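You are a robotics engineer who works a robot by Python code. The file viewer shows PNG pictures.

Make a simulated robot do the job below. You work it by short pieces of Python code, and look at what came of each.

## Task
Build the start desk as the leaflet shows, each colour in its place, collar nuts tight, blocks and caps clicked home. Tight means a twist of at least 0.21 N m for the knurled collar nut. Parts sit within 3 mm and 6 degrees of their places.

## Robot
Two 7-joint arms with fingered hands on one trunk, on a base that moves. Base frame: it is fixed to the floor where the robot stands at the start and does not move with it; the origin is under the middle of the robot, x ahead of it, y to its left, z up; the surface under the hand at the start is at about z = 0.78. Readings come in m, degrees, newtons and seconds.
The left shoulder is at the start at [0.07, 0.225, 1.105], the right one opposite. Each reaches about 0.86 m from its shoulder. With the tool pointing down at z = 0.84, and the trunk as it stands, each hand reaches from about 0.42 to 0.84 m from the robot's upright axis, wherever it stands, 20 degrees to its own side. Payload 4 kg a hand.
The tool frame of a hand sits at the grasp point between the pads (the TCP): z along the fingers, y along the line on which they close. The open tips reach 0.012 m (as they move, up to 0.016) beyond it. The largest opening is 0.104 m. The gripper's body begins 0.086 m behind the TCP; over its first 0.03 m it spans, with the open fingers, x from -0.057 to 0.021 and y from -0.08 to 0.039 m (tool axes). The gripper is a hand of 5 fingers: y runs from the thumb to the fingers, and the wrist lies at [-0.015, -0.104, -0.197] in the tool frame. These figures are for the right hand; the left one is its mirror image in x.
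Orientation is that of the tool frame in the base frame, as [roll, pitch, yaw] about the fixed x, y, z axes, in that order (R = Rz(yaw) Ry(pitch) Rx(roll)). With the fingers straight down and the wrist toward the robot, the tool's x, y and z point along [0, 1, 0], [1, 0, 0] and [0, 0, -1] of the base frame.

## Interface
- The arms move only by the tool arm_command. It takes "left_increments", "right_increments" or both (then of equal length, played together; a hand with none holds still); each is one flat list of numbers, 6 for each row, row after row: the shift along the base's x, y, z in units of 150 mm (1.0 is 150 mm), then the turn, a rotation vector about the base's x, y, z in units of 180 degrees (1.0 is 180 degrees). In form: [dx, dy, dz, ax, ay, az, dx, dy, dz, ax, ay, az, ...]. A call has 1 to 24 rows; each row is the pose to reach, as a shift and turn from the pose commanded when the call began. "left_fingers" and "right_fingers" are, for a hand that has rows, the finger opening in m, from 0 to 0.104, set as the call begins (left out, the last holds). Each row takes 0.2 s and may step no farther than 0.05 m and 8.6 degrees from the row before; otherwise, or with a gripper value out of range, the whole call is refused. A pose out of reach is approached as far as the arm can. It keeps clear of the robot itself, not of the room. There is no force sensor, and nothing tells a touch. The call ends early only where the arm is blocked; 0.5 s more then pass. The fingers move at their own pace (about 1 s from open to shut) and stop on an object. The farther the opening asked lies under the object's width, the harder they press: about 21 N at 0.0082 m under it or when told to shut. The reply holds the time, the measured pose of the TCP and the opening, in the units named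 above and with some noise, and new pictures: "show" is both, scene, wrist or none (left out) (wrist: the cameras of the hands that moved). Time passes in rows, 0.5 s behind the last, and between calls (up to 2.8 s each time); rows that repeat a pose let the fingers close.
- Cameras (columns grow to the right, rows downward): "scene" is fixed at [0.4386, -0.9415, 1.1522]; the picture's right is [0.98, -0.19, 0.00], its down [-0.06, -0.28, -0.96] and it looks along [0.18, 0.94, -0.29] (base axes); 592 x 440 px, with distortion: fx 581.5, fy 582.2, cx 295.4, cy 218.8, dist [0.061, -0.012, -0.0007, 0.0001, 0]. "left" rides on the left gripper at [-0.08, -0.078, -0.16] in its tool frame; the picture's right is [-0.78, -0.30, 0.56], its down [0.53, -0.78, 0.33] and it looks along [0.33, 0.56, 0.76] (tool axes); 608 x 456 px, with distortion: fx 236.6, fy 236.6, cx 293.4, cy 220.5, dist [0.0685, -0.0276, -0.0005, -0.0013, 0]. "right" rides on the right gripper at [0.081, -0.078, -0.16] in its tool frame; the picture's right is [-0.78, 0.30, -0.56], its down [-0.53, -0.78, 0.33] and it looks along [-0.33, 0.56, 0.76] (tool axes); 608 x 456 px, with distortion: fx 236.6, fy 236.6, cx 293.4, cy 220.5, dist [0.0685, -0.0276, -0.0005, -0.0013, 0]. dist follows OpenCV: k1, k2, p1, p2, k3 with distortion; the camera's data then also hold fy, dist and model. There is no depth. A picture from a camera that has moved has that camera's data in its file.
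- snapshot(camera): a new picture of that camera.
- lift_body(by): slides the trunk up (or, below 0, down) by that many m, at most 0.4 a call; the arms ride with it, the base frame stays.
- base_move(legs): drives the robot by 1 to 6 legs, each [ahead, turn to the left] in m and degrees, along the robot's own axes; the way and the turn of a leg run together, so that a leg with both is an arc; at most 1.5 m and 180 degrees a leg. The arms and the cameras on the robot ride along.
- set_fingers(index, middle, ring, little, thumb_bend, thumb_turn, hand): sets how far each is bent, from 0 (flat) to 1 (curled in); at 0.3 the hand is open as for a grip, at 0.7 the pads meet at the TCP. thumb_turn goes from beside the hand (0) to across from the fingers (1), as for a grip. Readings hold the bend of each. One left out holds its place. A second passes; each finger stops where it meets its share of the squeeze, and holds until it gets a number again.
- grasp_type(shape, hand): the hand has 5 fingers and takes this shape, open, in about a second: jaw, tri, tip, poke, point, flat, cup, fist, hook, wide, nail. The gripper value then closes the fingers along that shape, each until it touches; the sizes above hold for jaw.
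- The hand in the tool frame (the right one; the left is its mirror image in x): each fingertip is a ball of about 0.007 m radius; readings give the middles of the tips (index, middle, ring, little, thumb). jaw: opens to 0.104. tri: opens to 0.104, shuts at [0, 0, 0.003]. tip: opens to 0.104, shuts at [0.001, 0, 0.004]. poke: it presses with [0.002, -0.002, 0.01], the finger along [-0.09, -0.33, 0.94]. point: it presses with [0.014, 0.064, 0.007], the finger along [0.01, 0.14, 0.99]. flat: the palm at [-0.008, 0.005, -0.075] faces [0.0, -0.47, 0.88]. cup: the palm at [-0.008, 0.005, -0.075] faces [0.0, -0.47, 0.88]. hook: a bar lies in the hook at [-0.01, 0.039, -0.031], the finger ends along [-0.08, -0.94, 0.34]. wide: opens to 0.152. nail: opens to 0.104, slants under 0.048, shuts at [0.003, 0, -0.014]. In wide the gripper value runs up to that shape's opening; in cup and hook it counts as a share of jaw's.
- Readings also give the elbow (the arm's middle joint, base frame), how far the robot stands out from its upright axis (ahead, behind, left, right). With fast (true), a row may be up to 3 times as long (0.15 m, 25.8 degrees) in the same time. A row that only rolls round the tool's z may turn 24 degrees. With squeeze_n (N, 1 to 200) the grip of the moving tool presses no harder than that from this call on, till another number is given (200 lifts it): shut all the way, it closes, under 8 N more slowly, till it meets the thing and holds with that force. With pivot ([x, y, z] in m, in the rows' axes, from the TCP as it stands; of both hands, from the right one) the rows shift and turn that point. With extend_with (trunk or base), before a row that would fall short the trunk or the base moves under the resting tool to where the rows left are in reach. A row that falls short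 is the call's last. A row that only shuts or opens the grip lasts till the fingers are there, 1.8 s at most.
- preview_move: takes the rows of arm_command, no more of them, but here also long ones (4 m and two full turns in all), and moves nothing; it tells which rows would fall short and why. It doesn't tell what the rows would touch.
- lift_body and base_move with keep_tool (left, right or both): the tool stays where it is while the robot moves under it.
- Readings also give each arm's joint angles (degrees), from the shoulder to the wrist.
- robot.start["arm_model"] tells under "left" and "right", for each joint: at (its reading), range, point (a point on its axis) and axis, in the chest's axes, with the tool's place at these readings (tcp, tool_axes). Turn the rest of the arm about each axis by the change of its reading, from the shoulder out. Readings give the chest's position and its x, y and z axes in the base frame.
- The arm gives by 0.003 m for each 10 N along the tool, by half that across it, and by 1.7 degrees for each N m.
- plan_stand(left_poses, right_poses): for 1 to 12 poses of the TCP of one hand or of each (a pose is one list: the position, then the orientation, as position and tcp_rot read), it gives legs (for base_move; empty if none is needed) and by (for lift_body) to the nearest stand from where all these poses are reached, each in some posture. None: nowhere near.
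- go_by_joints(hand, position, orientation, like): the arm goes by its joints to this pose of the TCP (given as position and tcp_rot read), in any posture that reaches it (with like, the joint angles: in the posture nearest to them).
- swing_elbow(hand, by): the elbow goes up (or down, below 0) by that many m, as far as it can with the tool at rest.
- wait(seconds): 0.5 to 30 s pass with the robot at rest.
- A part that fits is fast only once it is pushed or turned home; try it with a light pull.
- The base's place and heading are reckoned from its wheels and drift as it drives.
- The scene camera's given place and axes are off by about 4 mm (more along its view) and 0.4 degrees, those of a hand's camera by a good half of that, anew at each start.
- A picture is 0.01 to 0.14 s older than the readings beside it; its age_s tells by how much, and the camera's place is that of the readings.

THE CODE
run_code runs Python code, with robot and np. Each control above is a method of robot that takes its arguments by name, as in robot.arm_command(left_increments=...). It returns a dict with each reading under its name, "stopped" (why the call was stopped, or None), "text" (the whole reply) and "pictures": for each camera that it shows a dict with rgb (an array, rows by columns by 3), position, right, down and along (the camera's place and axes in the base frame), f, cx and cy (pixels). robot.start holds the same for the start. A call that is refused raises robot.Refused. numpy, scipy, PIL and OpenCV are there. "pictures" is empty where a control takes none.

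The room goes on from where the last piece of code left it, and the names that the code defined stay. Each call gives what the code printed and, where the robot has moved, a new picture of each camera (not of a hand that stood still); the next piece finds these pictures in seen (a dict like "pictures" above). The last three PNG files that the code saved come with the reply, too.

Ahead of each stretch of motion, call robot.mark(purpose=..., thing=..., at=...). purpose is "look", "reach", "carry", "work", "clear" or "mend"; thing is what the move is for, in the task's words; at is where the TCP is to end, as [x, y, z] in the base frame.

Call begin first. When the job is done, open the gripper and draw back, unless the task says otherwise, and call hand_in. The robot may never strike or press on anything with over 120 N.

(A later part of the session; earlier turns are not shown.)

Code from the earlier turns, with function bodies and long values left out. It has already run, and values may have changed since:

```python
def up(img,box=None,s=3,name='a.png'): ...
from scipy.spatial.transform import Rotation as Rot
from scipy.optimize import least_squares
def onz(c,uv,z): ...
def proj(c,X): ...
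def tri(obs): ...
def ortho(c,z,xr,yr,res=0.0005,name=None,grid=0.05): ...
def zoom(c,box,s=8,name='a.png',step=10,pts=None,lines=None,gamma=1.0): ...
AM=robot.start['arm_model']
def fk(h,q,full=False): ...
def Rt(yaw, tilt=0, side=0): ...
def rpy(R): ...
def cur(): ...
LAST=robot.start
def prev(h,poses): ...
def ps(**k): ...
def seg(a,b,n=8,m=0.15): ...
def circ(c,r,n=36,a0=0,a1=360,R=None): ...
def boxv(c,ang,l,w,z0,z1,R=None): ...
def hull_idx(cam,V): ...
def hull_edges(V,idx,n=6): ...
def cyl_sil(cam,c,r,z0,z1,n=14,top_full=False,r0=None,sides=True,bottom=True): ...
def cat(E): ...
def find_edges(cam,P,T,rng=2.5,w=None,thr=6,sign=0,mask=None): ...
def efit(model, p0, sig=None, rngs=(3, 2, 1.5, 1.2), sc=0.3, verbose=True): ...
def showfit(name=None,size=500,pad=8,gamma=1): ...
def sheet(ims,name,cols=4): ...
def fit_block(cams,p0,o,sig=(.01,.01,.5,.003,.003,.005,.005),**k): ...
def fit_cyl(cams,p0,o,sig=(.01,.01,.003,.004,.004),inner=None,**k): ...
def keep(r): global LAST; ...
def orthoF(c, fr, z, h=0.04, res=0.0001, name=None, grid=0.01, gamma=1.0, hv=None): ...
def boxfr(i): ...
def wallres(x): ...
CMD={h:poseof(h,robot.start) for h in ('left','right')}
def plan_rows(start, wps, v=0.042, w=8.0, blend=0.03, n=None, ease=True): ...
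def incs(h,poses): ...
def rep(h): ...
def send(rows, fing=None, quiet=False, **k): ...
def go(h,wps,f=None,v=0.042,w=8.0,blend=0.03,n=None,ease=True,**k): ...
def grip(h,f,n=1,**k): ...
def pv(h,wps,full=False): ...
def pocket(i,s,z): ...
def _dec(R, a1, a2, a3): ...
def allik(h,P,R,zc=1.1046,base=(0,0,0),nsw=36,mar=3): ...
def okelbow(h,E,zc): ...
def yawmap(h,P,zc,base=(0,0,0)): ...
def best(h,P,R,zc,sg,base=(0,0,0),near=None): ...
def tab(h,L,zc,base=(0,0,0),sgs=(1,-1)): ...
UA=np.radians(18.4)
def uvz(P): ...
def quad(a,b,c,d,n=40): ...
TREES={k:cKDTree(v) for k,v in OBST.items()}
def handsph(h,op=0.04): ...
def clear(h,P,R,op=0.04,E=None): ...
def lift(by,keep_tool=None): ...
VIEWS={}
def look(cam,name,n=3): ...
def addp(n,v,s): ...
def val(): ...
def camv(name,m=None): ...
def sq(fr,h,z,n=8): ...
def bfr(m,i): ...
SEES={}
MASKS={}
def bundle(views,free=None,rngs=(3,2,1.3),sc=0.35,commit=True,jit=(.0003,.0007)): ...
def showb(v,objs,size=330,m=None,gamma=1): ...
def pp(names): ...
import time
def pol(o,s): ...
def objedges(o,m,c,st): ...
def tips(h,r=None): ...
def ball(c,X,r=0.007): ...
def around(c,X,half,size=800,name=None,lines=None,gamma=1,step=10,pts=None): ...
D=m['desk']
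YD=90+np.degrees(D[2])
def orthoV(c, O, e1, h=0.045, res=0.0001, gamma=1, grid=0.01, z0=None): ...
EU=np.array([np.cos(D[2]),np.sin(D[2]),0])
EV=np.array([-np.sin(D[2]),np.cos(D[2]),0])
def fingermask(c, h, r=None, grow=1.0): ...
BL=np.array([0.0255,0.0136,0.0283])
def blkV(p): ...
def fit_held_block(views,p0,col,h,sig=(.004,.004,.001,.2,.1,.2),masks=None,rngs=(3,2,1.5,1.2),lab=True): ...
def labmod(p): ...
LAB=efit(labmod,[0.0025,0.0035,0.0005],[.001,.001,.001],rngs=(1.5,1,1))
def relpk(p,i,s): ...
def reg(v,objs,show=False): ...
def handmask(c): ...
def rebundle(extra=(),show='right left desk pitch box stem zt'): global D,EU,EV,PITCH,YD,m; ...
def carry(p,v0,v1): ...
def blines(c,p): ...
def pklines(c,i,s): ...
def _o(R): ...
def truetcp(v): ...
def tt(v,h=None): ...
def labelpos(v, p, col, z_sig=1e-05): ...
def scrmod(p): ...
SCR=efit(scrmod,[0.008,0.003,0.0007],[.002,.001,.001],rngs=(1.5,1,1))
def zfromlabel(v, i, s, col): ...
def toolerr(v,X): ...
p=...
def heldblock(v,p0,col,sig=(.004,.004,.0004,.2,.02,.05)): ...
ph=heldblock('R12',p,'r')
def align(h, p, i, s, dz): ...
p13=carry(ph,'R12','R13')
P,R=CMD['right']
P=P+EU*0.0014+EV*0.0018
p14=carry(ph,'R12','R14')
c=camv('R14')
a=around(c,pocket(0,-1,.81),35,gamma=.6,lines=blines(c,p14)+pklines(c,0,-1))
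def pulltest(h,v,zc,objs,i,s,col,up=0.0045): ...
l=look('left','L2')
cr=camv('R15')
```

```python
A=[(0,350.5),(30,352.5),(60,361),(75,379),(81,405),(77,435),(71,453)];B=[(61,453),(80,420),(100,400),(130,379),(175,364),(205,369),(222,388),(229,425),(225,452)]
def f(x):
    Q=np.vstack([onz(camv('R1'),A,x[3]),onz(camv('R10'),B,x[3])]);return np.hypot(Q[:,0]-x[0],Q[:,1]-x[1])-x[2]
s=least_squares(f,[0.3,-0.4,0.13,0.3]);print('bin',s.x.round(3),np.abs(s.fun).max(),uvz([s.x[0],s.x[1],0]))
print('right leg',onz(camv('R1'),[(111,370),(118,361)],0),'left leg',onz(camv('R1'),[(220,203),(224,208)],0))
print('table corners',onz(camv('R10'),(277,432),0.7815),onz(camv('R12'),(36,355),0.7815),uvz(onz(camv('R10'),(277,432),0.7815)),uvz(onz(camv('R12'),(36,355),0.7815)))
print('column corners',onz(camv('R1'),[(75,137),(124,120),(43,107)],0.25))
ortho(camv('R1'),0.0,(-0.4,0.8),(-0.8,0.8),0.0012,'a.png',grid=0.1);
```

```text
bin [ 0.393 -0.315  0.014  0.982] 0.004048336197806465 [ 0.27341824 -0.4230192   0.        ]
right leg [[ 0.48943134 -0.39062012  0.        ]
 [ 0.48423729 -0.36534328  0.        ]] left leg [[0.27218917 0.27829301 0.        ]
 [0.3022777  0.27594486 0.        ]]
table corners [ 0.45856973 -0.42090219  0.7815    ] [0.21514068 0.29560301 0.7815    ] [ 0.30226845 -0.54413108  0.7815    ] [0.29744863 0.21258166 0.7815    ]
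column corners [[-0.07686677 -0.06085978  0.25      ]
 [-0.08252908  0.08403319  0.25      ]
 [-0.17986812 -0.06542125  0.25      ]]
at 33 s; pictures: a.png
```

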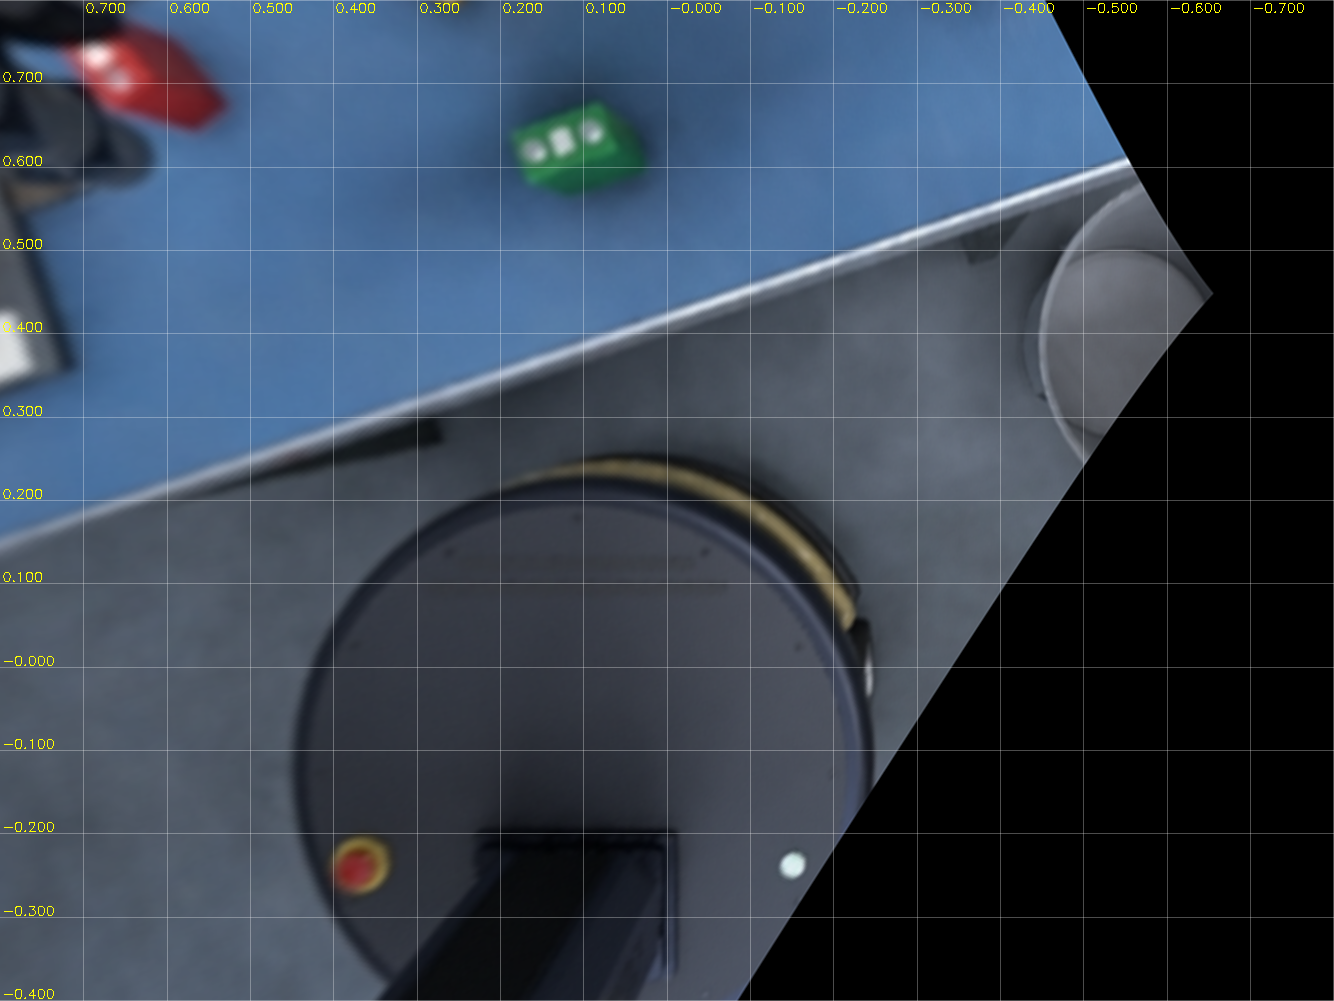

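```python
P,R=CMD['right']
PARK_R=np.array([0.50,-0.27,0.98])
robot.mark(purpose='clear',thing='red block',at=PARK_R.tolist())
go('right',[(np.r_[P[:2],0.835],R),(np.r_[P[:2],0.89],R),(pocket(1,-1,0.94),R),(PARK_R,Rt(130))],f=0.030,blend=0.02,squeeze_n=18)
def chestclr(h,q,zc):
    P,R,pts=fk(h,q,True);S=handsph(h);X=S[:,:3]@R.T+P;r=S[:,3]
    X=np.vstack([X,[pts[5]+(pts[3]-pts[5])*t for t in (.3,.6,1)]]);r=np.r_[r,[.055]*3]
    d=np.maximum(np.abs(X-[-0.03,0,-0.03])-[0.15,0.14,0.2],0);return (np.linalg.norm(d,axis=1)-r).min()
def score(h,P,R,base,zcs):
    rg=np.array(AM[h]['range']);b=(-99,None)
    for zc in zcs:
        for q,E in allik(h,P,R,zc,base,nsw=16):
            if q[5]>0 or E[2]<0.94: continue
            mg=min((q-rg[:,0]).min(),(rg[:,1]-q).min(),q[3]-12)
            if mg>b[0]:
                mg=min(mg,chestclr(h,q,zc)*400)
                if mg>b[0]: b=(mg,zc)
    return b
m=val()
TASK=[('right',[*m['r3'][:2],0.809],Rt(152.5),(1.05,)),('right',[*m['n2'],0.79],Rt(122),(1.05,)),('left',[*m['n3'],0.79],Rt(70),(1.05,1.15)),('left',[*m['c3'],0.79],Rt(90),(1.05,1.15)),
      ('right',pocket(1,-1,0.82),Rt(YD),(1.2,1.3,1.4)),('right',pocket(2,0,0.85),Rt(220),(1.2,1.35)),('right',pocket(2,0,0.85),Rt(110),(1.2,1.35)),('right',pocket(1,0,0.85),Rt(210),(1.2,1.35)),
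      ('left',pocket(0,0,0.85),Rt(-10),(1.2,1.35)),('left',pocket(0,0,0.85),Rt(90),(1.3,1.42)),('left',pocket(1,0,0.85),Rt(40),(1.2,1.35)),('left',pocket(2,0,0.85),Rt(40),(1.2,1.35))]
t=time.time()
for u,v,th in [(0,0,0),(0.1,-0.035,18),(0.08,-0.03,28),(0.1,-0.035,28),(0.08,-0.1,18),(0.06,-0.1,28),(0.07,-0.17,18),(0.05,-0.17,25),(0.1,-0.17,18)]:
    base=(u*np.cos(UA)-v*np.sin(UA),u*np.sin(UA)+v*np.cos(UA),th)
    print(u,v,th,np.round(base[:2],3),[int(score(h,P,R,base,z)[0]) for h,P,R,z in TASK])
print(time.time()-t)
```

```text
right t=36.3 P [0.4987, -0.2697, 0.9785] rpy [179.8, -0.1, 130.0] err mm [-1.3, 0.3, -1.5] deg [0.2, -0.1, -0.0] open 0.0324 q [64, 73, -69, 114, 82, -52, 0] chest 1.225
0 0 0 [0. 0.] [-99, -99, 47, 55, 31, 46, 43, 32, 45, 36, 33, 44]
0.1 -0.035 18 [ 0.106 -0.002] [28, 42, 56, 58, 33, 38, 22, 42, 39, 33, 29, 40]
0.08 -0.03 28 [ 0.085 -0.003] [33, 45, 35, 43, 34, 35, 20, 37, 49, 39, 38, 32]
0.1 -0.035 28 [ 0.106 -0.002] [43, 53, 40, 47, 32, 32, 17, 35, 46, 37, 34, 34]
0.08 -0.1 18 [ 0.107 -0.07 ] [31, 45, 51, 56, 28, 44, 27, 39, 44, 35, 29, 35]
0.06 -0.1 28 [ 0.088 -0.076] [37, 49, 20, 33, 32, 40, 25, 47, 52, 41, 38, 42]
0.07 -0.17 18 [ 0.12  -0.139] [35, 49, 41, 48, 18, 45, 25, 29, 50, 39, 31, 32]
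0.05 -0.17 25 [ 0.101 -0.146] [37, 50, 12, 26, 21, 49, 25, 37, 46, 44, 37, 39]
0.1 -0.17 18 [ 0.149 -0.13 ] [48, 58, 53, 56, 17, 46, 21, 29, 45, 36, 27, 28]
2.0586822032928467
at 36 s; pictures: scene, right
```

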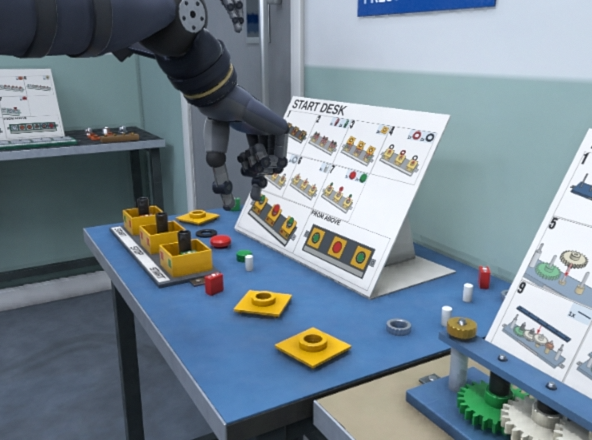

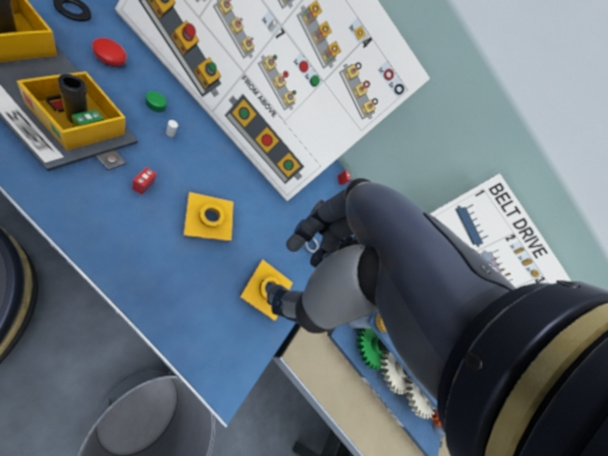

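```python
look('right','R16');SEES['R16']='B2 r1 lA c1 p1'.split();MASKS['R16']=handmask(VIEWS['R16'])
SEES['R12']='B0 S0 lC w2 w3 g2 c3 r4 n3'.split();SEES['R15']='B0 lC w2 w3 g2 c3 r4 n3'.split()
rebundle(['R16','R12','R15'],show='right left zt g2 r4 r1')
g=m['g2'];yaw=90+np.degrees(g[2]);Pg=np.array([g[0],g[1],0.8088])
robot.mark(purpose='reach',thing='green block',at=Pg.tolist())
keep(robot.grasp_type(shape='tip',hand='left'))
pv('left',[(Pg+[0,0,0.06],Rt(yaw)),(Pg,Rt(yaw)),(Pg+[0,0,0.09],Rt(yaw)),(pocket(0,1,0.89),Rt(YD)),(pocket(0,1,0.815),Rt(YD))])
go('left',[(Pg+[0,0,0.1],Rt(yaw)),(Pg+[0,0,0.035],Rt(yaw))],f=0.042,squeeze_n=18)
c=look('left','L3');SEES['L3']='g2 lC w2 w1 r4 B0'.split();MASKS['L3']=handmask(c)
rebundle(['L3'],show='left g2 r4');tt('L3');print({k:v for k,v in bundle.mad.items() if k[0]=='L3'})
im=c['rgb'].copy();im[~MASKS['L3']]//=2;up(im,None,2,'a.png')
```

```text
right [0.0006, -0.0019, 0.0007, -0.0011, 0.003, 0.0001] sd [0.9, 0.7, 1.1, 1.0, 0.9, 1.1]
left [-0.001, 0.002, 0.0017, -0.0011, 0.0006, -0.0001] sd [1.1, 1.1, 1.2, 2.0, 2.0, 1.9]
zt [0.7819] sd [1.4]
g2 [0.5382, 0.3678, -0.062] sd [0.8, 0.8, 17.9]
r4 [0.6469, 0.3144, 0.5713] sd [0.8, 0.7, 20.7]
r1 [0.4664, -0.0927, 0.6733] sd [0.5, 0.5, 12.4]
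jR16 [-0.0003, 0.0003, -0.0, -0.0008, -0.0012, -0.0009] sd [0.5, 0.5, 0.5, 1.2, 1.3, 1.3]
jR12 [-0.0001, -0.0005, 0.0006, -0.0007, -0.0002, 0.0001] sd [0.4, 0.4, 0.4, 1.2, 1.3, 1.3]
jR15 [0.0001, 0.0006, -0.0004, -0.0008, 0.0006, 0.0005] sd [0.4, 0.4, 0.4, 1.1, 1.4, 1.3]
left 9 left hand would fall short: row 8 (row 8: joint 4 at its end (1 is at the shoulder); short by 0.008 m and 1.0 degrees; another posture of the arm reaches the last pose; with extend_with the robot looks for a place from which the rows are in reach)
left t=39.7 P [0.5416, 0.3674, 0.8441] rpy [-179.9, 0.1, 86.4] err mm [3.4, -0.4, 0.3] deg [-0.1, 0.1, -0.0] open 0.0421 q [24, 61, -37, 100, 46, -52, 29] chest 1.226
left [-0.0023, 0.0015, 0.0018, -0.0021, 0.0017, 0.0005] sd [1.1, 0.9, 1.2, 1.8, 1.9, 1.8]
g2 [0.5378, 0.3683, -0.0614] sd [0.7, 0.7, 15.5]
r4 [0.6465, 0.315, 0.5756] sd [0.8, 0.7, 16.2]
jL3 [-0.0009, -0.0005, -0.0004, 0.0016, -0.0007, 0.0012] sd [0.5, 0.5, 0.5, 1.6, 1.7, 1.5]
L3 true TCP [0.5398, 0.3686, 0.8439] minus cmd uvz mm [1.7, 0.2, 0.1] rot [-0.14, 0.01, 0.03]
{('L3', 'g2'): 0.12, ('L3', 'lC'): 0.1, ('L3', 'w2'): 0.15, ('L3', 'w1'): 0.27, ('L3', 'r4'): 0.13, ('L3', 'B0'): None}
at 40 s; pictures: scene, left, a.png
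```

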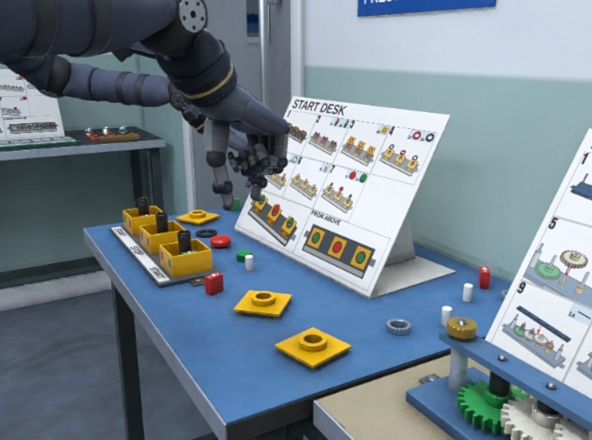

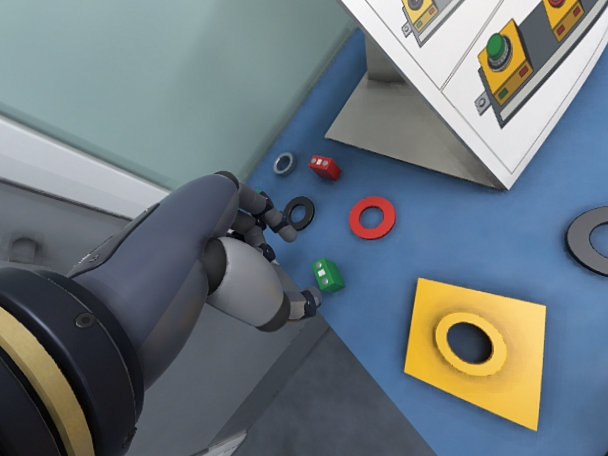

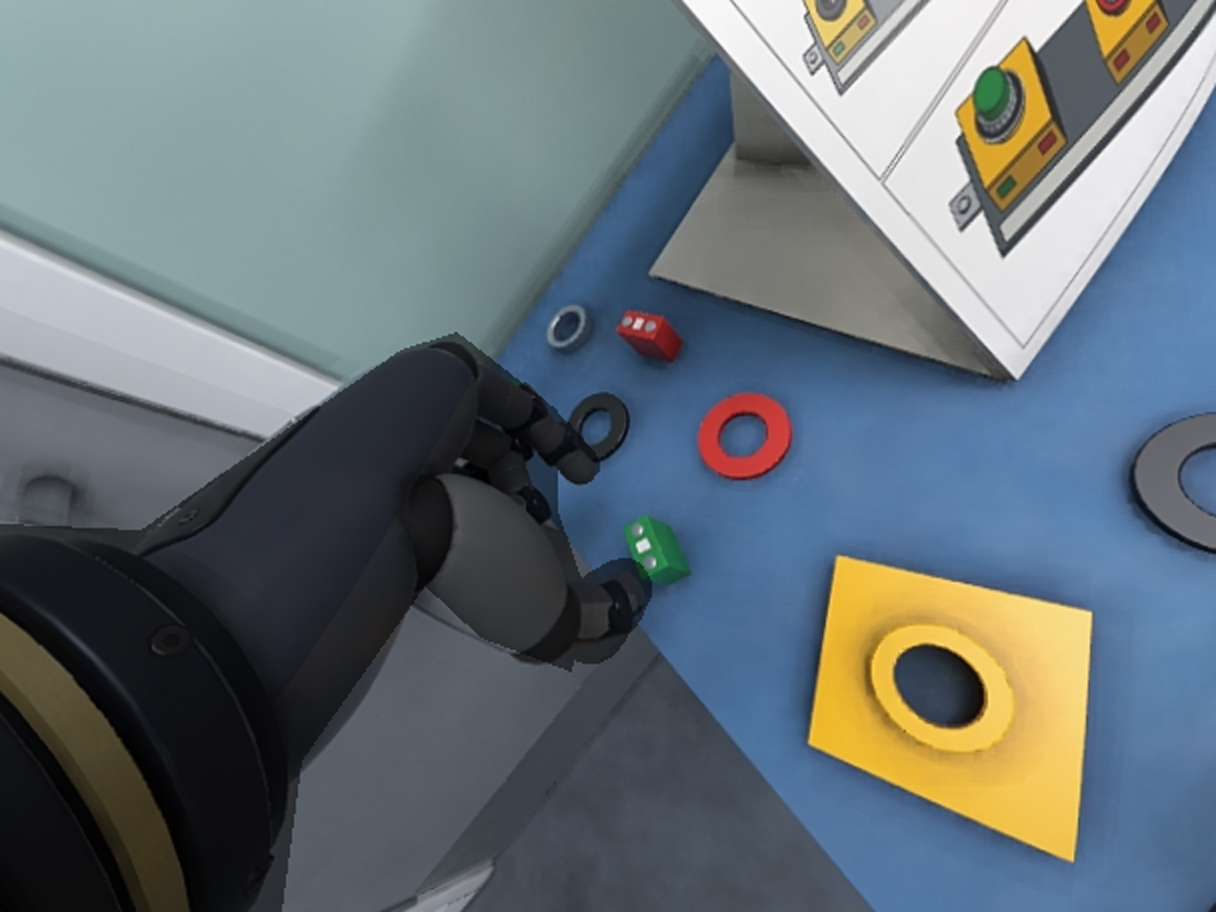

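```python
g=m['g2'];yaw=90+np.degrees(g[2]);Pg=np.array([g[0],g[1],0.8088])
go('left',[(Pg,Rt(yaw))],v=0.016)
c=look('left','L4');SEES['L4']='g2 lC w2 w1 r4 n3'.split();MASKS['L4']=handmask(c);SEES['L3']='g2 lC w2 w1 r4 n3'.split()
rebundle(['L4'],show='left g2 r4');tt('L4');g=m['g2'];e,R=toolerr('L4',[g[0],g[1],0.8098])
T=tips('left');c=camv('L4');print(LAST['left_fingertips'])
around(c,T[[0,4]].mean(0),45,name='a.png',lines=[ball(c,T[0],.006),ball(c,T[4],.0075)],gamma=.8);
```

```text
left t=41.0 P [0.5386, 0.3669, 0.8088] rpy [-179.9, 0.1, 86.4] err mm [0.8, -1.4, 0.0] deg [-0.1, 0.1, -0.1] open 0.0423 q [23, 60, -40, 97, 43, -47, 30] chest 1.225
left [-0.0025, 0.0018, 0.0015, -0.0022, 0.0019, 0.0004] sd [1.0, 0.9, 1.1, 1.6, 1.6, 1.7]
g2 [0.5378, 0.3684, -0.0626] sd [0.7, 0.7, 13.3]
r4 [0.6465, 0.3152, 0.5801] sd [0.7, 0.6, 13.7]
jL4 [-0.0002, 0.0003, -0.0008, -0.0008, 0.0005, 0.0002] sd [0.4, 0.4, 0.4, 1.4, 1.5, 1.4]
L4 true TCP [0.5374, 0.3673, 0.8088] minus cmd uvz mm [-0.6, -0.8, 0.0] rot [-0.13, 0.08, 0.03]
target in tool mm [ 1.2  0.3 -1. ]
[[0.0, 0.0284, 0.0037], [0.009, -0.0042, -0.0468], [0.0255, -0.0068, -0.0553], [0.0367, -0.0082, -0.0608], [0.0, -0.0283, 0.0032]]
at 41 s; pictures: scene, left, a.png
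```

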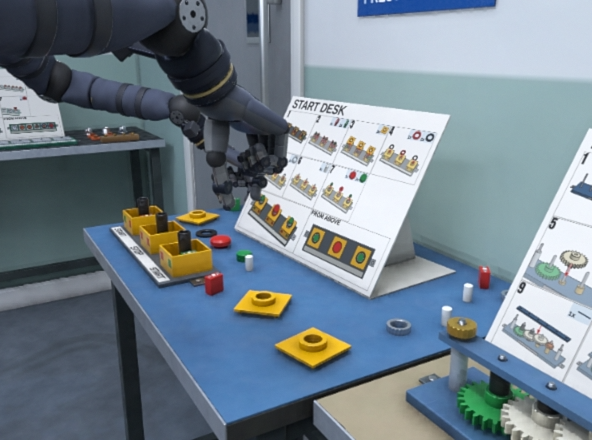

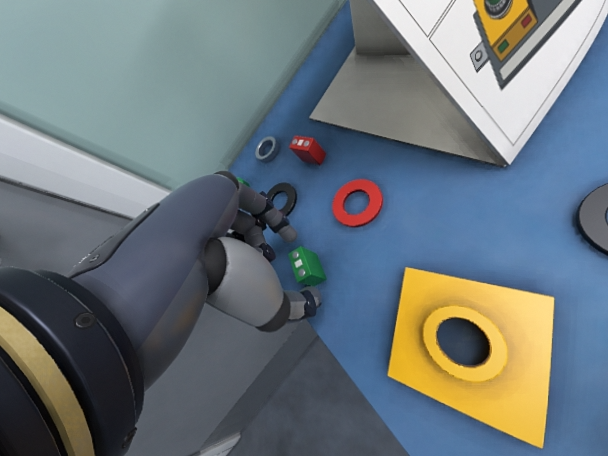

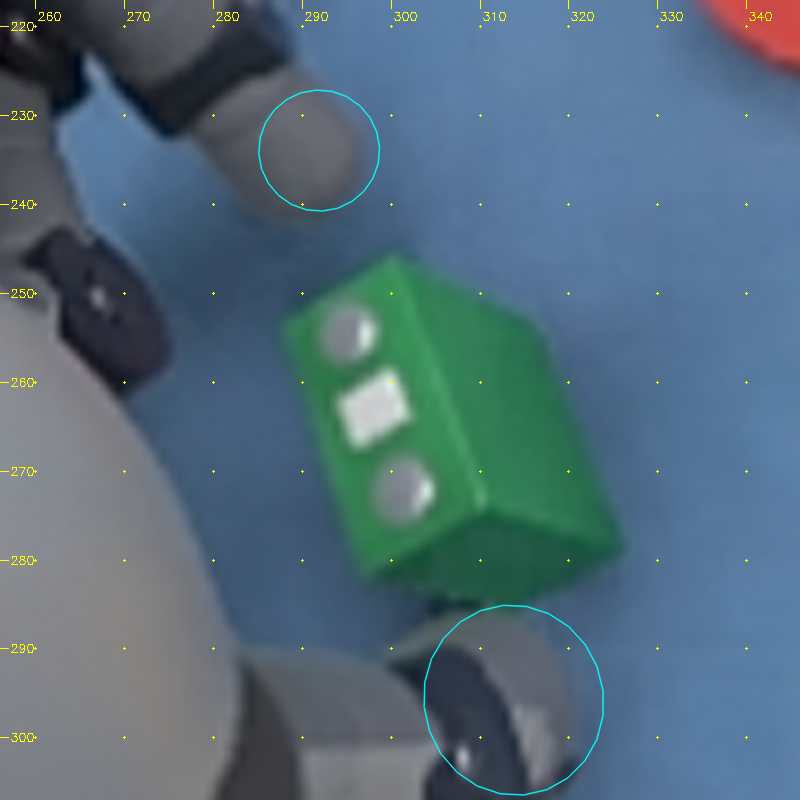

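```python
grip('left',0.0,squeeze_n=18)
look('left','L5');reg('L5','lC w2 w1 r4 n3');tt('L5');dzh=m['zt'][0]+BL[2]-truetcp('L5')[0][2];print(dzh)
robot.mark(purpose='carry',thing='green block',at=pocket(0,1,0.82).tolist())
lift(0.07)
W=[(pocket(0,1,0.89)+EV*0.03+EU*0.04,Rt(YD-5)),(pocket(0,1,0.885),Rt(YD))]
r=pv('left',W+[(pocket(0,1,0.815),Rt(YD))])
if 'short' not in r['text']:
    go('left',W,v=0.035)
    c=look('left','L6');SEES['L6']='B0 B1 S1 w1 c2 c1'.split();MASKS['L6']=handmask(c)
    rebundle(['L6'],show='left desk');tt('L6');P,R=truetcp('L6')
    p=fit_held_block(['L6'],[P[0],P[1],P[2]+dzh,D[2],0,0],'g','left',sig=(.004,.004,.0004,.2,.03,.05));ph=heldblock('L6',np.r_[p[:2],P[2]+dzh,p[3:]],'g');relpk(ph,0,1)
    a=showfit(size=800,gamma=.7);c=camv('L6')
    sheet([a,around(c,pocket(0,1,.83),70,gamma=.7,lines=pklines(c,0,-1)+pklines(c,0,1))],'a.png',2)
```

```text
left t=42.7 P [0.5387, 0.3669, 0.8088] rpy [-179.9, 0.1, 86.4] err mm [0.9, -1.4, 0.0] deg [-0.1, 0.1, -0.1] open 0.022 q [23, 60, -40, 97, 43, -47, 30] chest 1.225
L5 jit [-0.1, 0.2, -0.4, -0.8, 0.7, 0.2] {'lC': 0.04, 'w2': 0.07, 'w1': 0.25, 'r4': 0.12, 'n3': 0.28}
L5 true TCP [0.5377, 0.3673, 0.8085] minus cmd uvz mm [-0.4, -0.9, -0.3] rot [-0.13, 0.09, 0.03]
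0.0009733597293196672
left t=44.1 P [0.5387, 0.3666, 0.8778] rpy [-179.9, 0.1, 86.4] err mm [0.9, -1.7, -1.0] deg [-0.1, 0.1, -0.1] open 0.0214 q [23, 60, -40, 97, 43, -48, 30] chest 1.293
right t=44.1 P [0.4981, -0.2697, 1.0465] rpy [179.9, 0.0, 130.0] err mm [-1.9, 0.3, -3.5] deg [0.1, -0.1, -0.0] open 0.0324 q [66, 73, -71, 114, 82, -52, 1] chest 1.293
left 5 every row is in reach
left t=46.0 P [0.3357, 0.2605, 0.886] rpy [180.0, 0.0, 108.8] err mm [-1.2, -0.6, 1.0] deg [-0.0, 0.0, 0.1] open 0.0214 q [-8, 58, -38, 138, -1, -81, 80] chest 1.295
left [-0.0025, 0.0015, 0.0019, -0.002, 0.0027, -0.0004] sd [1.0, 0.8, 1.1, 1.4, 1.4, 1.4]
desk [0.3839, 0.1224, 0.3269] sd [0.5, 0.5, 1.2]
jL6 [0.0002, -0.0005, 0.0011, 0.0012, -0.0001, -0.0022] sd [0.4, 0.4, 0.4, 1.3, 1.3, 1.2]
L6 true TCP [0.3355, 0.2597, 0.8856] minus cmd uvz mm [-1.8, -0.9, 0.6] rot [0.03, -0.01, 0.05]
fit [0.3377, 0.2616, 0.8864, 0.3153, 0.0205, 0.0311] sd [0.0002, 0.0003, 0.0004, 0.0111, 0.0078, 0.0062] n 38 mad 0.16
fit [0.3376, 0.2618, 0.8863, 0.3151, 0.0297, 0.0106] sd [0.0001, 0.0002, 0.0004, 0.0085, 0.0069, 0.0056] n 54 mad 0.10
bottom uvz [0.1, 1.0, 66.0] top [0.9, 0.7, 94.3] yaw -0.7 pitch 1.7 roll 0.6
at 46 s; pictures: scene, right, left, a.png
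```

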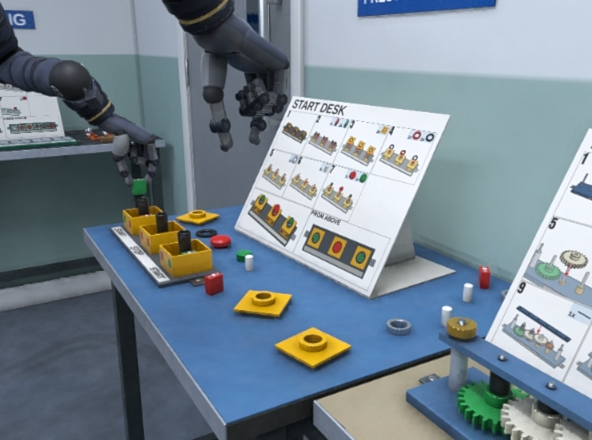

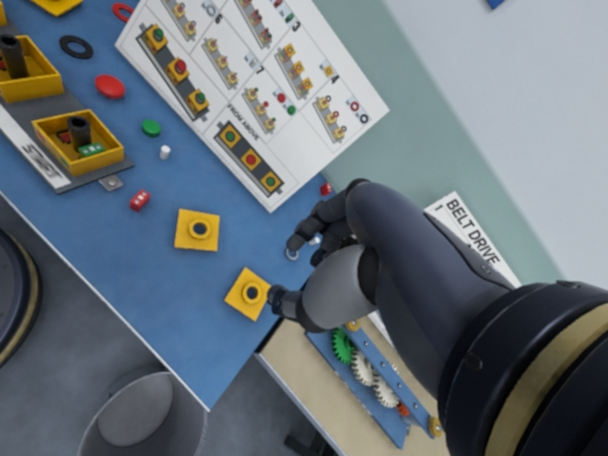

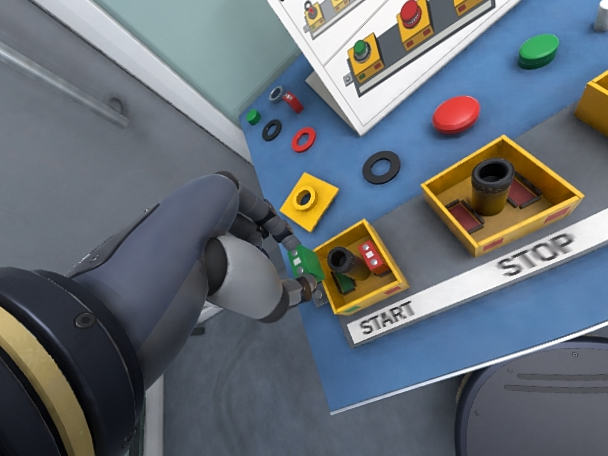

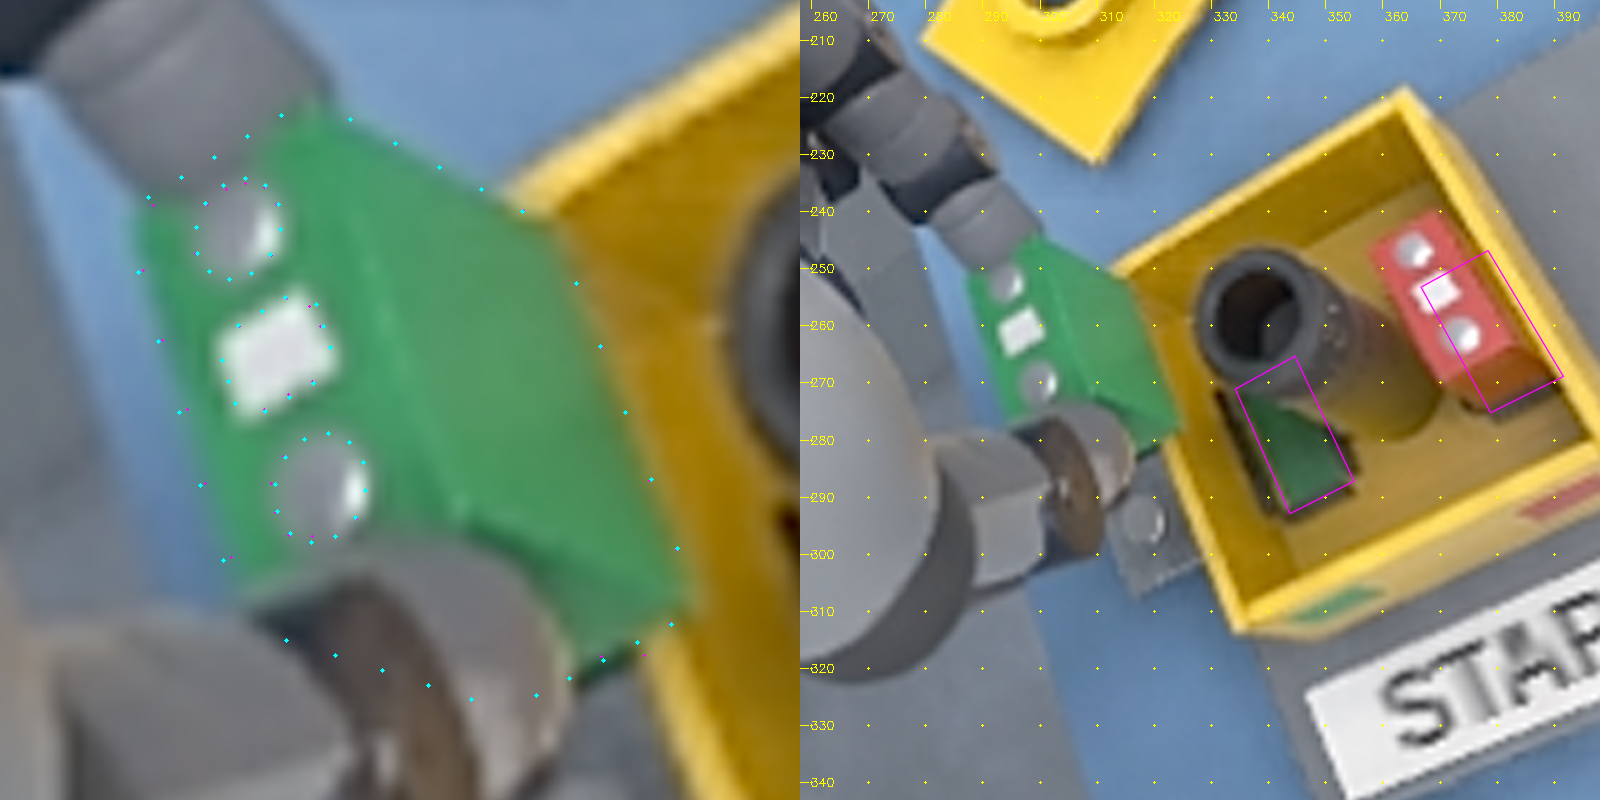

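```python
def align(h,p,i,s,dz,v=None,k=0.7):
    V,R=blkV(p);b=0.7*V[:4].mean(0)+0.3*(V[4:].mean(0)-[0,0,BL[2]]);t=pocket(i,s,0.7937+dz);P,Rc=CMD[h];dy=D[2]-p[3]
    if v is not None:
        e=truetcp(v)[0]-P;e[2]*=0.5;b=b-k*e   # the tracking error mostly fades on the next short move
    Rz=Rot.from_euler('z',dy).as_matrix();b2=P+Rz@(b-P)
    return P+(t-b2),Rz@Rc
P,R=align('left',ph,0,1,0.0065,'L6');print(P,rpy(R))
go('left',[([P[0],P[1],0.872],R),(P,R)],v=0.018,blend=0.005)
c=look('left','L7');reg('L7','B0 B1 w1 c2 w2');tt('L7');p7=carry(ph,'L6','L7');relpk(p7,0,1)
c=camv('L7');around(c,pocket(0,1,.81),35,name='b.png',gamma=.6,lines=blines(c,p7)+pklines(c,0,1));
```

```text
[0.33591825 0.25909356 0.82743285] [180.           0.         109.40683396]
left t=47.4 P [0.336, 0.2577, 0.8286] rpy [-179.7, 0.0, 109.2] err mm [0.1, -1.4, 1.2] deg [-0.1, 0.3, -0.2] open 0.0214 q [-10, 53, -41, 129, -8, -74, 81] chest 1.295
L7 jit [0.3, -0.4, -0.6, -0.5, 2.0, -0.2] {'B0': 0.14, 'B1': 0.23, 'w1': 0.17, 'c2': 0.37, 'w2': 0.22}
L7 true TCP [0.3354, 0.257, 0.8278] minus cmd uvz mm [-1.1, -1.8, 0.3] rot [-0.11, 0.21, -0.18]
bottom uvz [-1.0, -1.5, 8.1] top [-0.0, -1.7, 36.4] yaw -0.2 pitch 2.0 roll 0.5
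at 47 s; pictures: scene, left, b.png
```

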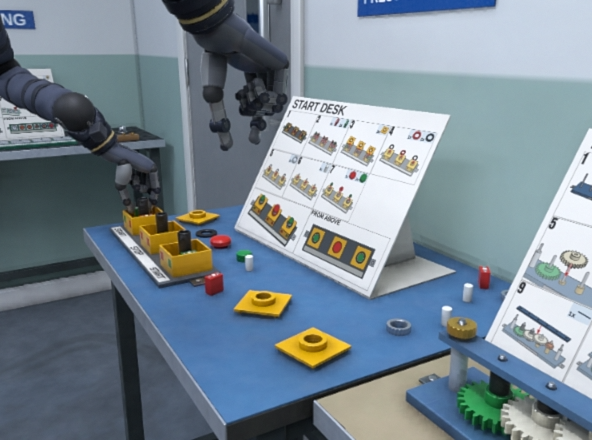

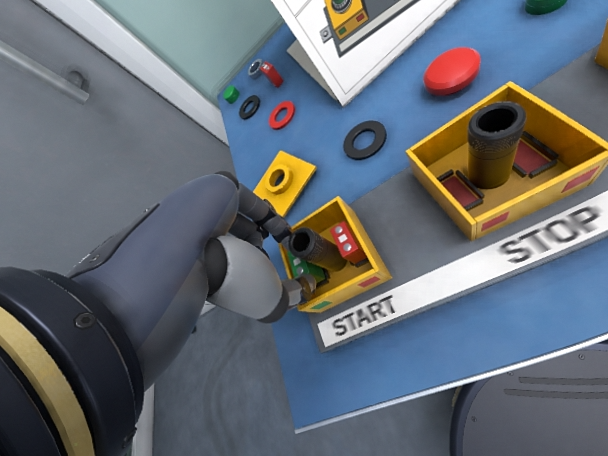

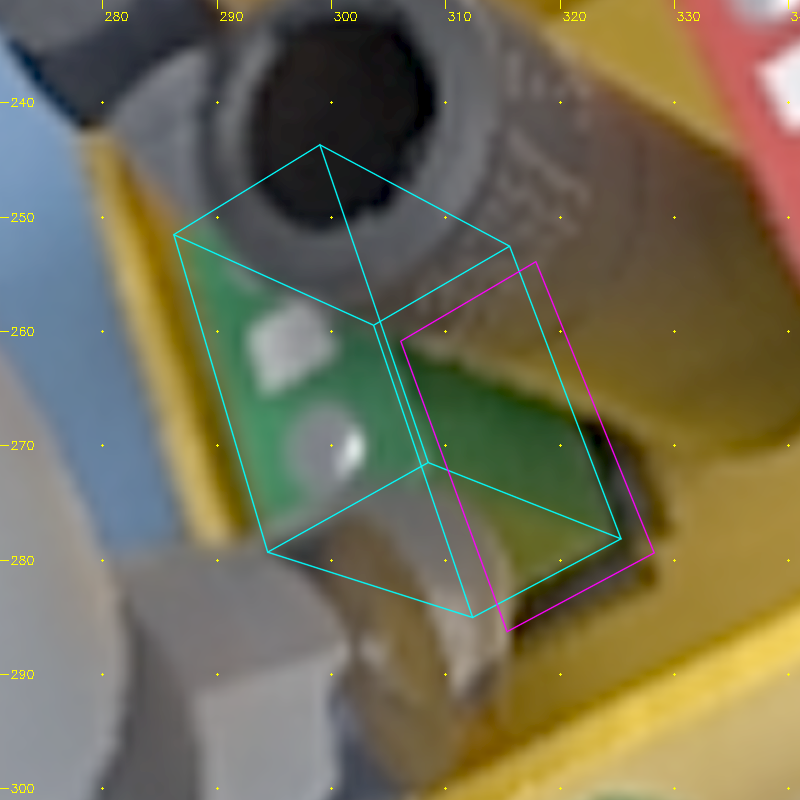

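```python
def seat(h,v0,ph,vprev,i,s,col,objs,names,thing,k=0.85):
    pn=carry(ph,v0,vprev);V,R=blkV(pn);b=0.7*V[:4].mean(0)+0.3*(V[4:].mean(0)-[0,0,BL[2]]);t=pocket(i,s,0.7935)
    P,R=CMD[h];z0=P[2];zc=z0-(b[2]-t[2])+0.5*(truetcp(vprev)[0][2]-z0)*0;xy=P[:2]+k*(t-b)[:2]
    robot.mark(purpose='work',thing=thing,at=[xy[0],xy[1],zc])
    send({h:[(np.r_[xy,z],R) for z in (z0-0.0005,zc+0.0035,zc,zc-0.003,zc-0.0062)]})
    look(h,names[0]);reg(names[0],objs);tt(names[0]);relpk(carry(ph,v0,names[0]),i,s);X=zfromlabel(names[0],i,s,col)
    zc=truetcp(names[0])[0][2]-0.0003
    return X,zc
X,zc=seat('left','L6',ph,'L7',0,1,'g','B0 B1 w1 c2 w2',['L8'],'green block')
if X[2]<0.8238:
    X=pulltest('left','L9',zc,'B0 B1 w1 c2 w2',0,1,'g')
    sheet([around(camv(v),pocket(0,1,.81),35,gamma=.6) for v in ('L8','L9')],'a.png',2)
```

```text
left t=48.7 P [0.3369, 0.2606, 0.8197] rpy [179.7, 0.0, 109.4] err mm [0.9, 0.1, 5.1] deg [0.1, -0.3, -0.0] open 0.0214 q [-11, 52, -41, 127, -9, -72, 82] chest 1.294
L8 jit [0.8, 0.1, 0.1, -1.2, 2.5, 0.9] {'B0': 0.11, 'B1': 0.24, 'w1': 0.17, 'c2': 0.4, 'w2': 0.28}
L8 true TCP [0.3358, 0.2589, 0.8191] minus cmd uvz mm [-0.7, -1.4, 4.5] rot [0.01, -0.19, -0.18]
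bottom uvz [0.2, 0.2, -0.5] top [1.0, -0.0, 27.8] yaw -0.2 pitch 1.5 roll 0.5
L8 top z 0.8223 side miss mm [0.1, -0.1] yaw 0.4
left t=50.2 P [0.3384, 0.2591, 0.8231] rpy [-179.9, 0.0, 109.3] err mm [2.4, -1.4, -0.2] deg [-0.0, 0.1, -0.1] open 0.0243 q [-10, 53, -42, 127, -8, -73, 82] chest 1.296
L9 jit [0.1, -0.4, 0.2, -2.0, 1.1, 0.2] {'B0': 0.12, 'B1': 0.27, 'w1': 0.12, 'c2': 0.39, 'w2': 0.22}
L9 true TCP [0.336, 0.2589, 0.8214] minus cmd uvz mm [-0.5, -1.5, -1.9] rot [-0.07, 0.15, -0.22]
L9 top z 0.8223 side miss mm [0.0, -0.0] yaw 0.0
at 50 s; pictures: scene, left, a.png
```

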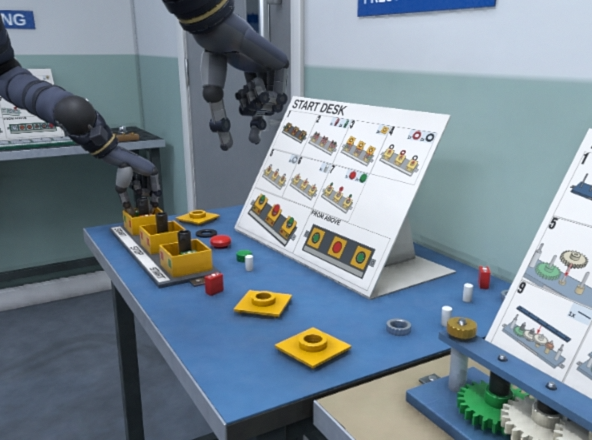

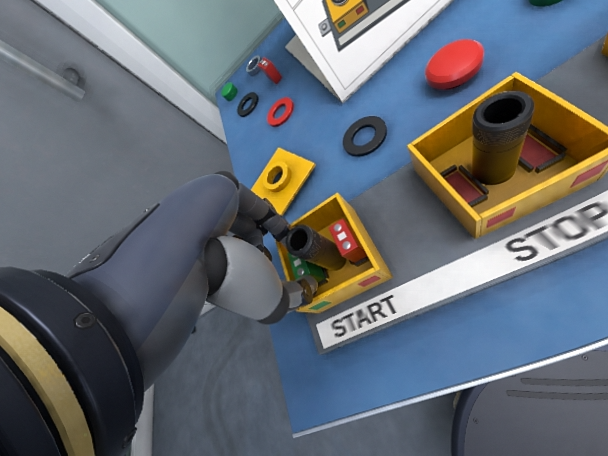

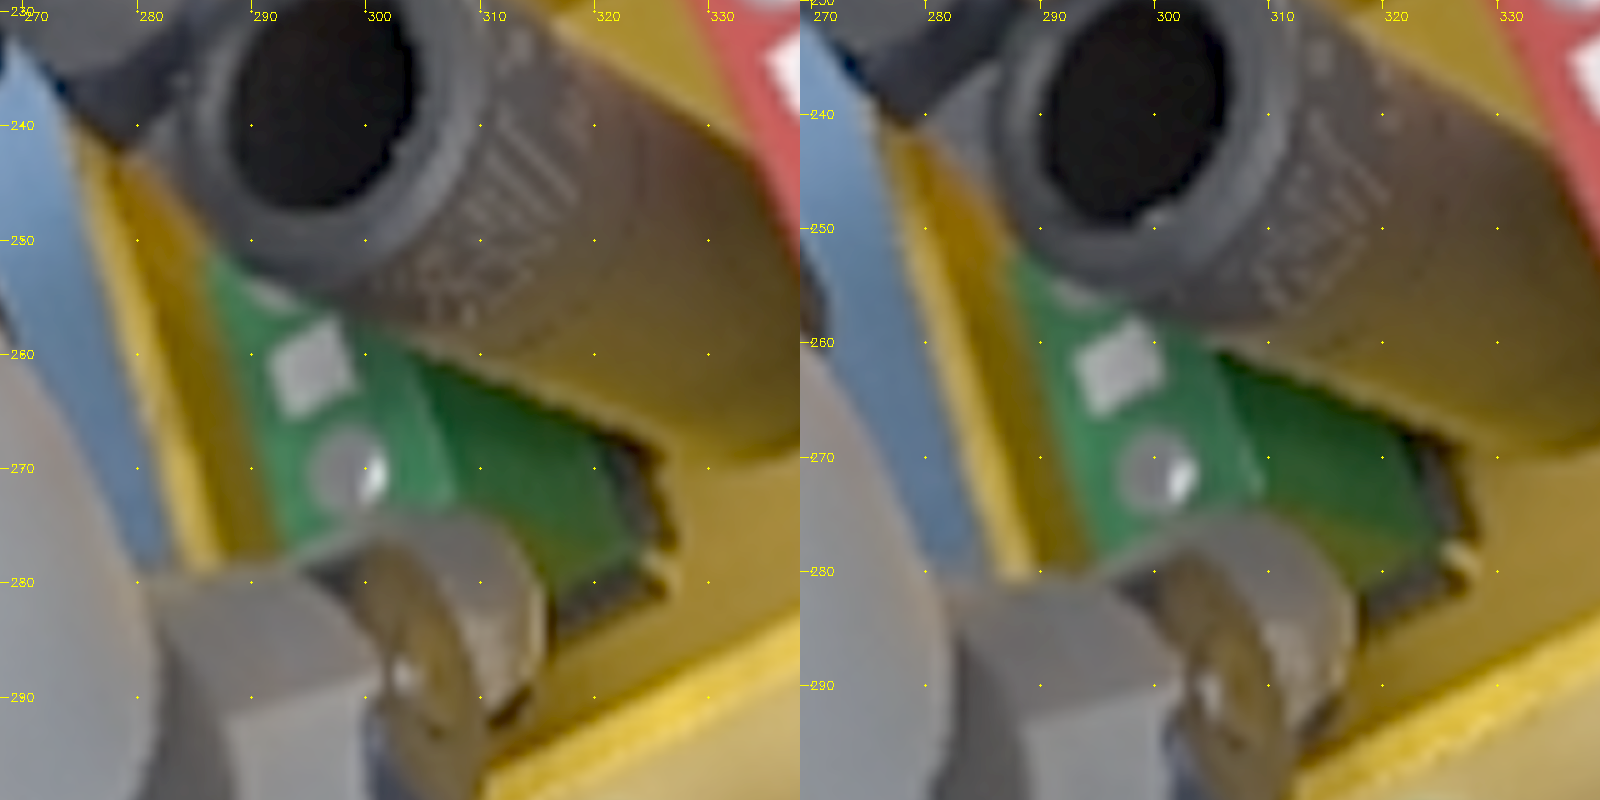

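```python
# refine leaflet's left edge
print(tri([(camv('L0'),(432.5,252)),(camv('L4'),(508.5,165)),(camv('L3'),(508,189.5)),(camv('L6'),(360.5,135.3)),(camv('L1'),(440,266))]))
print(tri([(camv('L0'),(284.5,127)),(camv('L1'),(329.3,175.5)),(camv('S0'),(292.5,96)),(camv('R12'),(495.7,1.5))]))
g=m['r4'];Pg=np.array([g[0],g[1],0.809]);yaw=90+np.degrees(g[2]);print(yaw)
def clr2(h,P,R,op=0.04):
    S=handsph(h,op);X=S[:,:3]@R.T+P;d=TREES['leaf'].query(X)[0]-S[:,3]
    n=np.cross(np.array([0.695,-0.171,0.78])-[0.525,0.215,0.78],np.array([0.662,0.275,1.044])-[0.525,0.215,0.78]);n/=np.linalg.norm(n)
    return 'hand %.3f(%d) cam %.3f uvz %s plane %.3f'%(d[:21].min(),d[:21].argmin(),d[21],uvz(X[21]).round(3),(X[21]-[0.525,0.215,0.78])@n)
for dy in (0,-10):
  for side in (0,-10,-15,-20,-25,-30):
    for tl in (0,10):
        print(dy,side,tl,clr2('left',Pg,Rt(yaw+dy,tl,side)))
```

```text
(array([0.52413179, 0.21653009, 0.78472331]), [[0.0, 0.0], [0.6, -0.5], [0.0, -0.0], [0.2, 0.1], [-0.3, 0.0]])
(array([0.6610814 , 0.27688205, 1.04537978]), [[0.7, -0.1], [0.1, 0.1], [0.1, -0.2], [-0.2, -0.7]])
123.22797335726503
0 0 0 hand 0.005(18) cam -0.003 uvz [ 0.658 -0.003  0.969] plane 0.017
0 0 10 hand 0.006(18) cam 0.012 uvz [ 0.632 -0.01   0.953] plane 0.032
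0 -10 0 hand 0.030(18) cam 0.007 uvz [0.651 0.025 0.981] plane 0.027
0 -10 10 hand 0.029(18) cam 0.023 uvz [0.623 0.017 0.964] plane 0.043
0 -15 0 hand 0.042(18) cam 0.011 uvz [0.647 0.039 0.985] plane 0.031
0 -15 10 hand 0.040(18) cam 0.028 uvz [0.618 0.032 0.968] plane 0.048
0 -20 0 hand 0.053(18) cam 0.015 uvz [0.643 0.054 0.987] plane 0.034
0 -20 10 hand 0.051(14) cam 0.032 uvz [0.614 0.047 0.971] plane 0.052
0 -25 0 hand 0.064(18) cam 0.024 uvz [0.639 0.069 0.988] plane 0.037
0 -25 10 hand 0.058(14) cam 0.038 uvz [0.61  0.062 0.972] plane 0.055
0 -30 0 hand 0.070(13) cam 0.036 uvz [0.635 0.084 0.988] plane 0.039
0 -30 10 hand 0.065(14) cam 0.047 uvz [0.606 0.077 0.972] plane 0.057
-10 0 0 hand 0.016(18) cam 0.010 uvz [0.642 0.008 0.969] plane 0.030
-10 0 10 hand 0.019(18) cam 0.025 uvz [0.615 0.005 0.953] plane 0.045
-10 -10 0 hand 0.040(18) cam 0.016 uvz [0.639 0.036 0.981] plane 0.035
-10 -10 10 hand 0.042(18) cam 0.032 uvz [0.611 0.034 0.964] plane 0.052
-10 -15 0 hand 0.052(18) cam 0.018 uvz [0.638 0.052 0.985] plane 0.037
-10 -15 10 hand 0.053(14) cam 0.035 uvz [0.609 0.049 0.968] plane 0.055
-10 -20 0 hand 0.064(18) cam 0.024 uvz [0.637 0.067 0.987] plane 0.038
-10 -20 10 hand 0.060(14) cam 0.041 uvz [0.607 0.064 0.971] plane 0.056
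-10 -25 0 hand 0.072(14) cam 0.034 uvz [0.636 0.082 0.988] plane 0.039
-10 -25 10 hand 0.067(14) cam 0.048 uvz [0.606 0.08  0.972] plane 0.057
-10 -30 0 hand 0.077(13) cam 0.046 uvz [0.634 0.098 0.988] plane 0.039
-10 -30 10 hand 0.074(14) cam 0.058 uvz [0.604 0.096 0.972] plane 0.057
at 50 s; pictures: none, as the robot has not moved
```

```python
s=look('scene','S9');s=camv('S9');X=camv('L9')['position']
S=handsph('left',0.024);P,R=truetcp('L9')
around(s,X,80,size=1100,name='a.png',gamma=.7,lines=[ball(s,X,0.02)]+[(ball(s,R@x[:3]+P,x[3]),(255,0,255)) for x in S[10:21]],step=0);
```

```text
at 50 s; pictures: a.png
```

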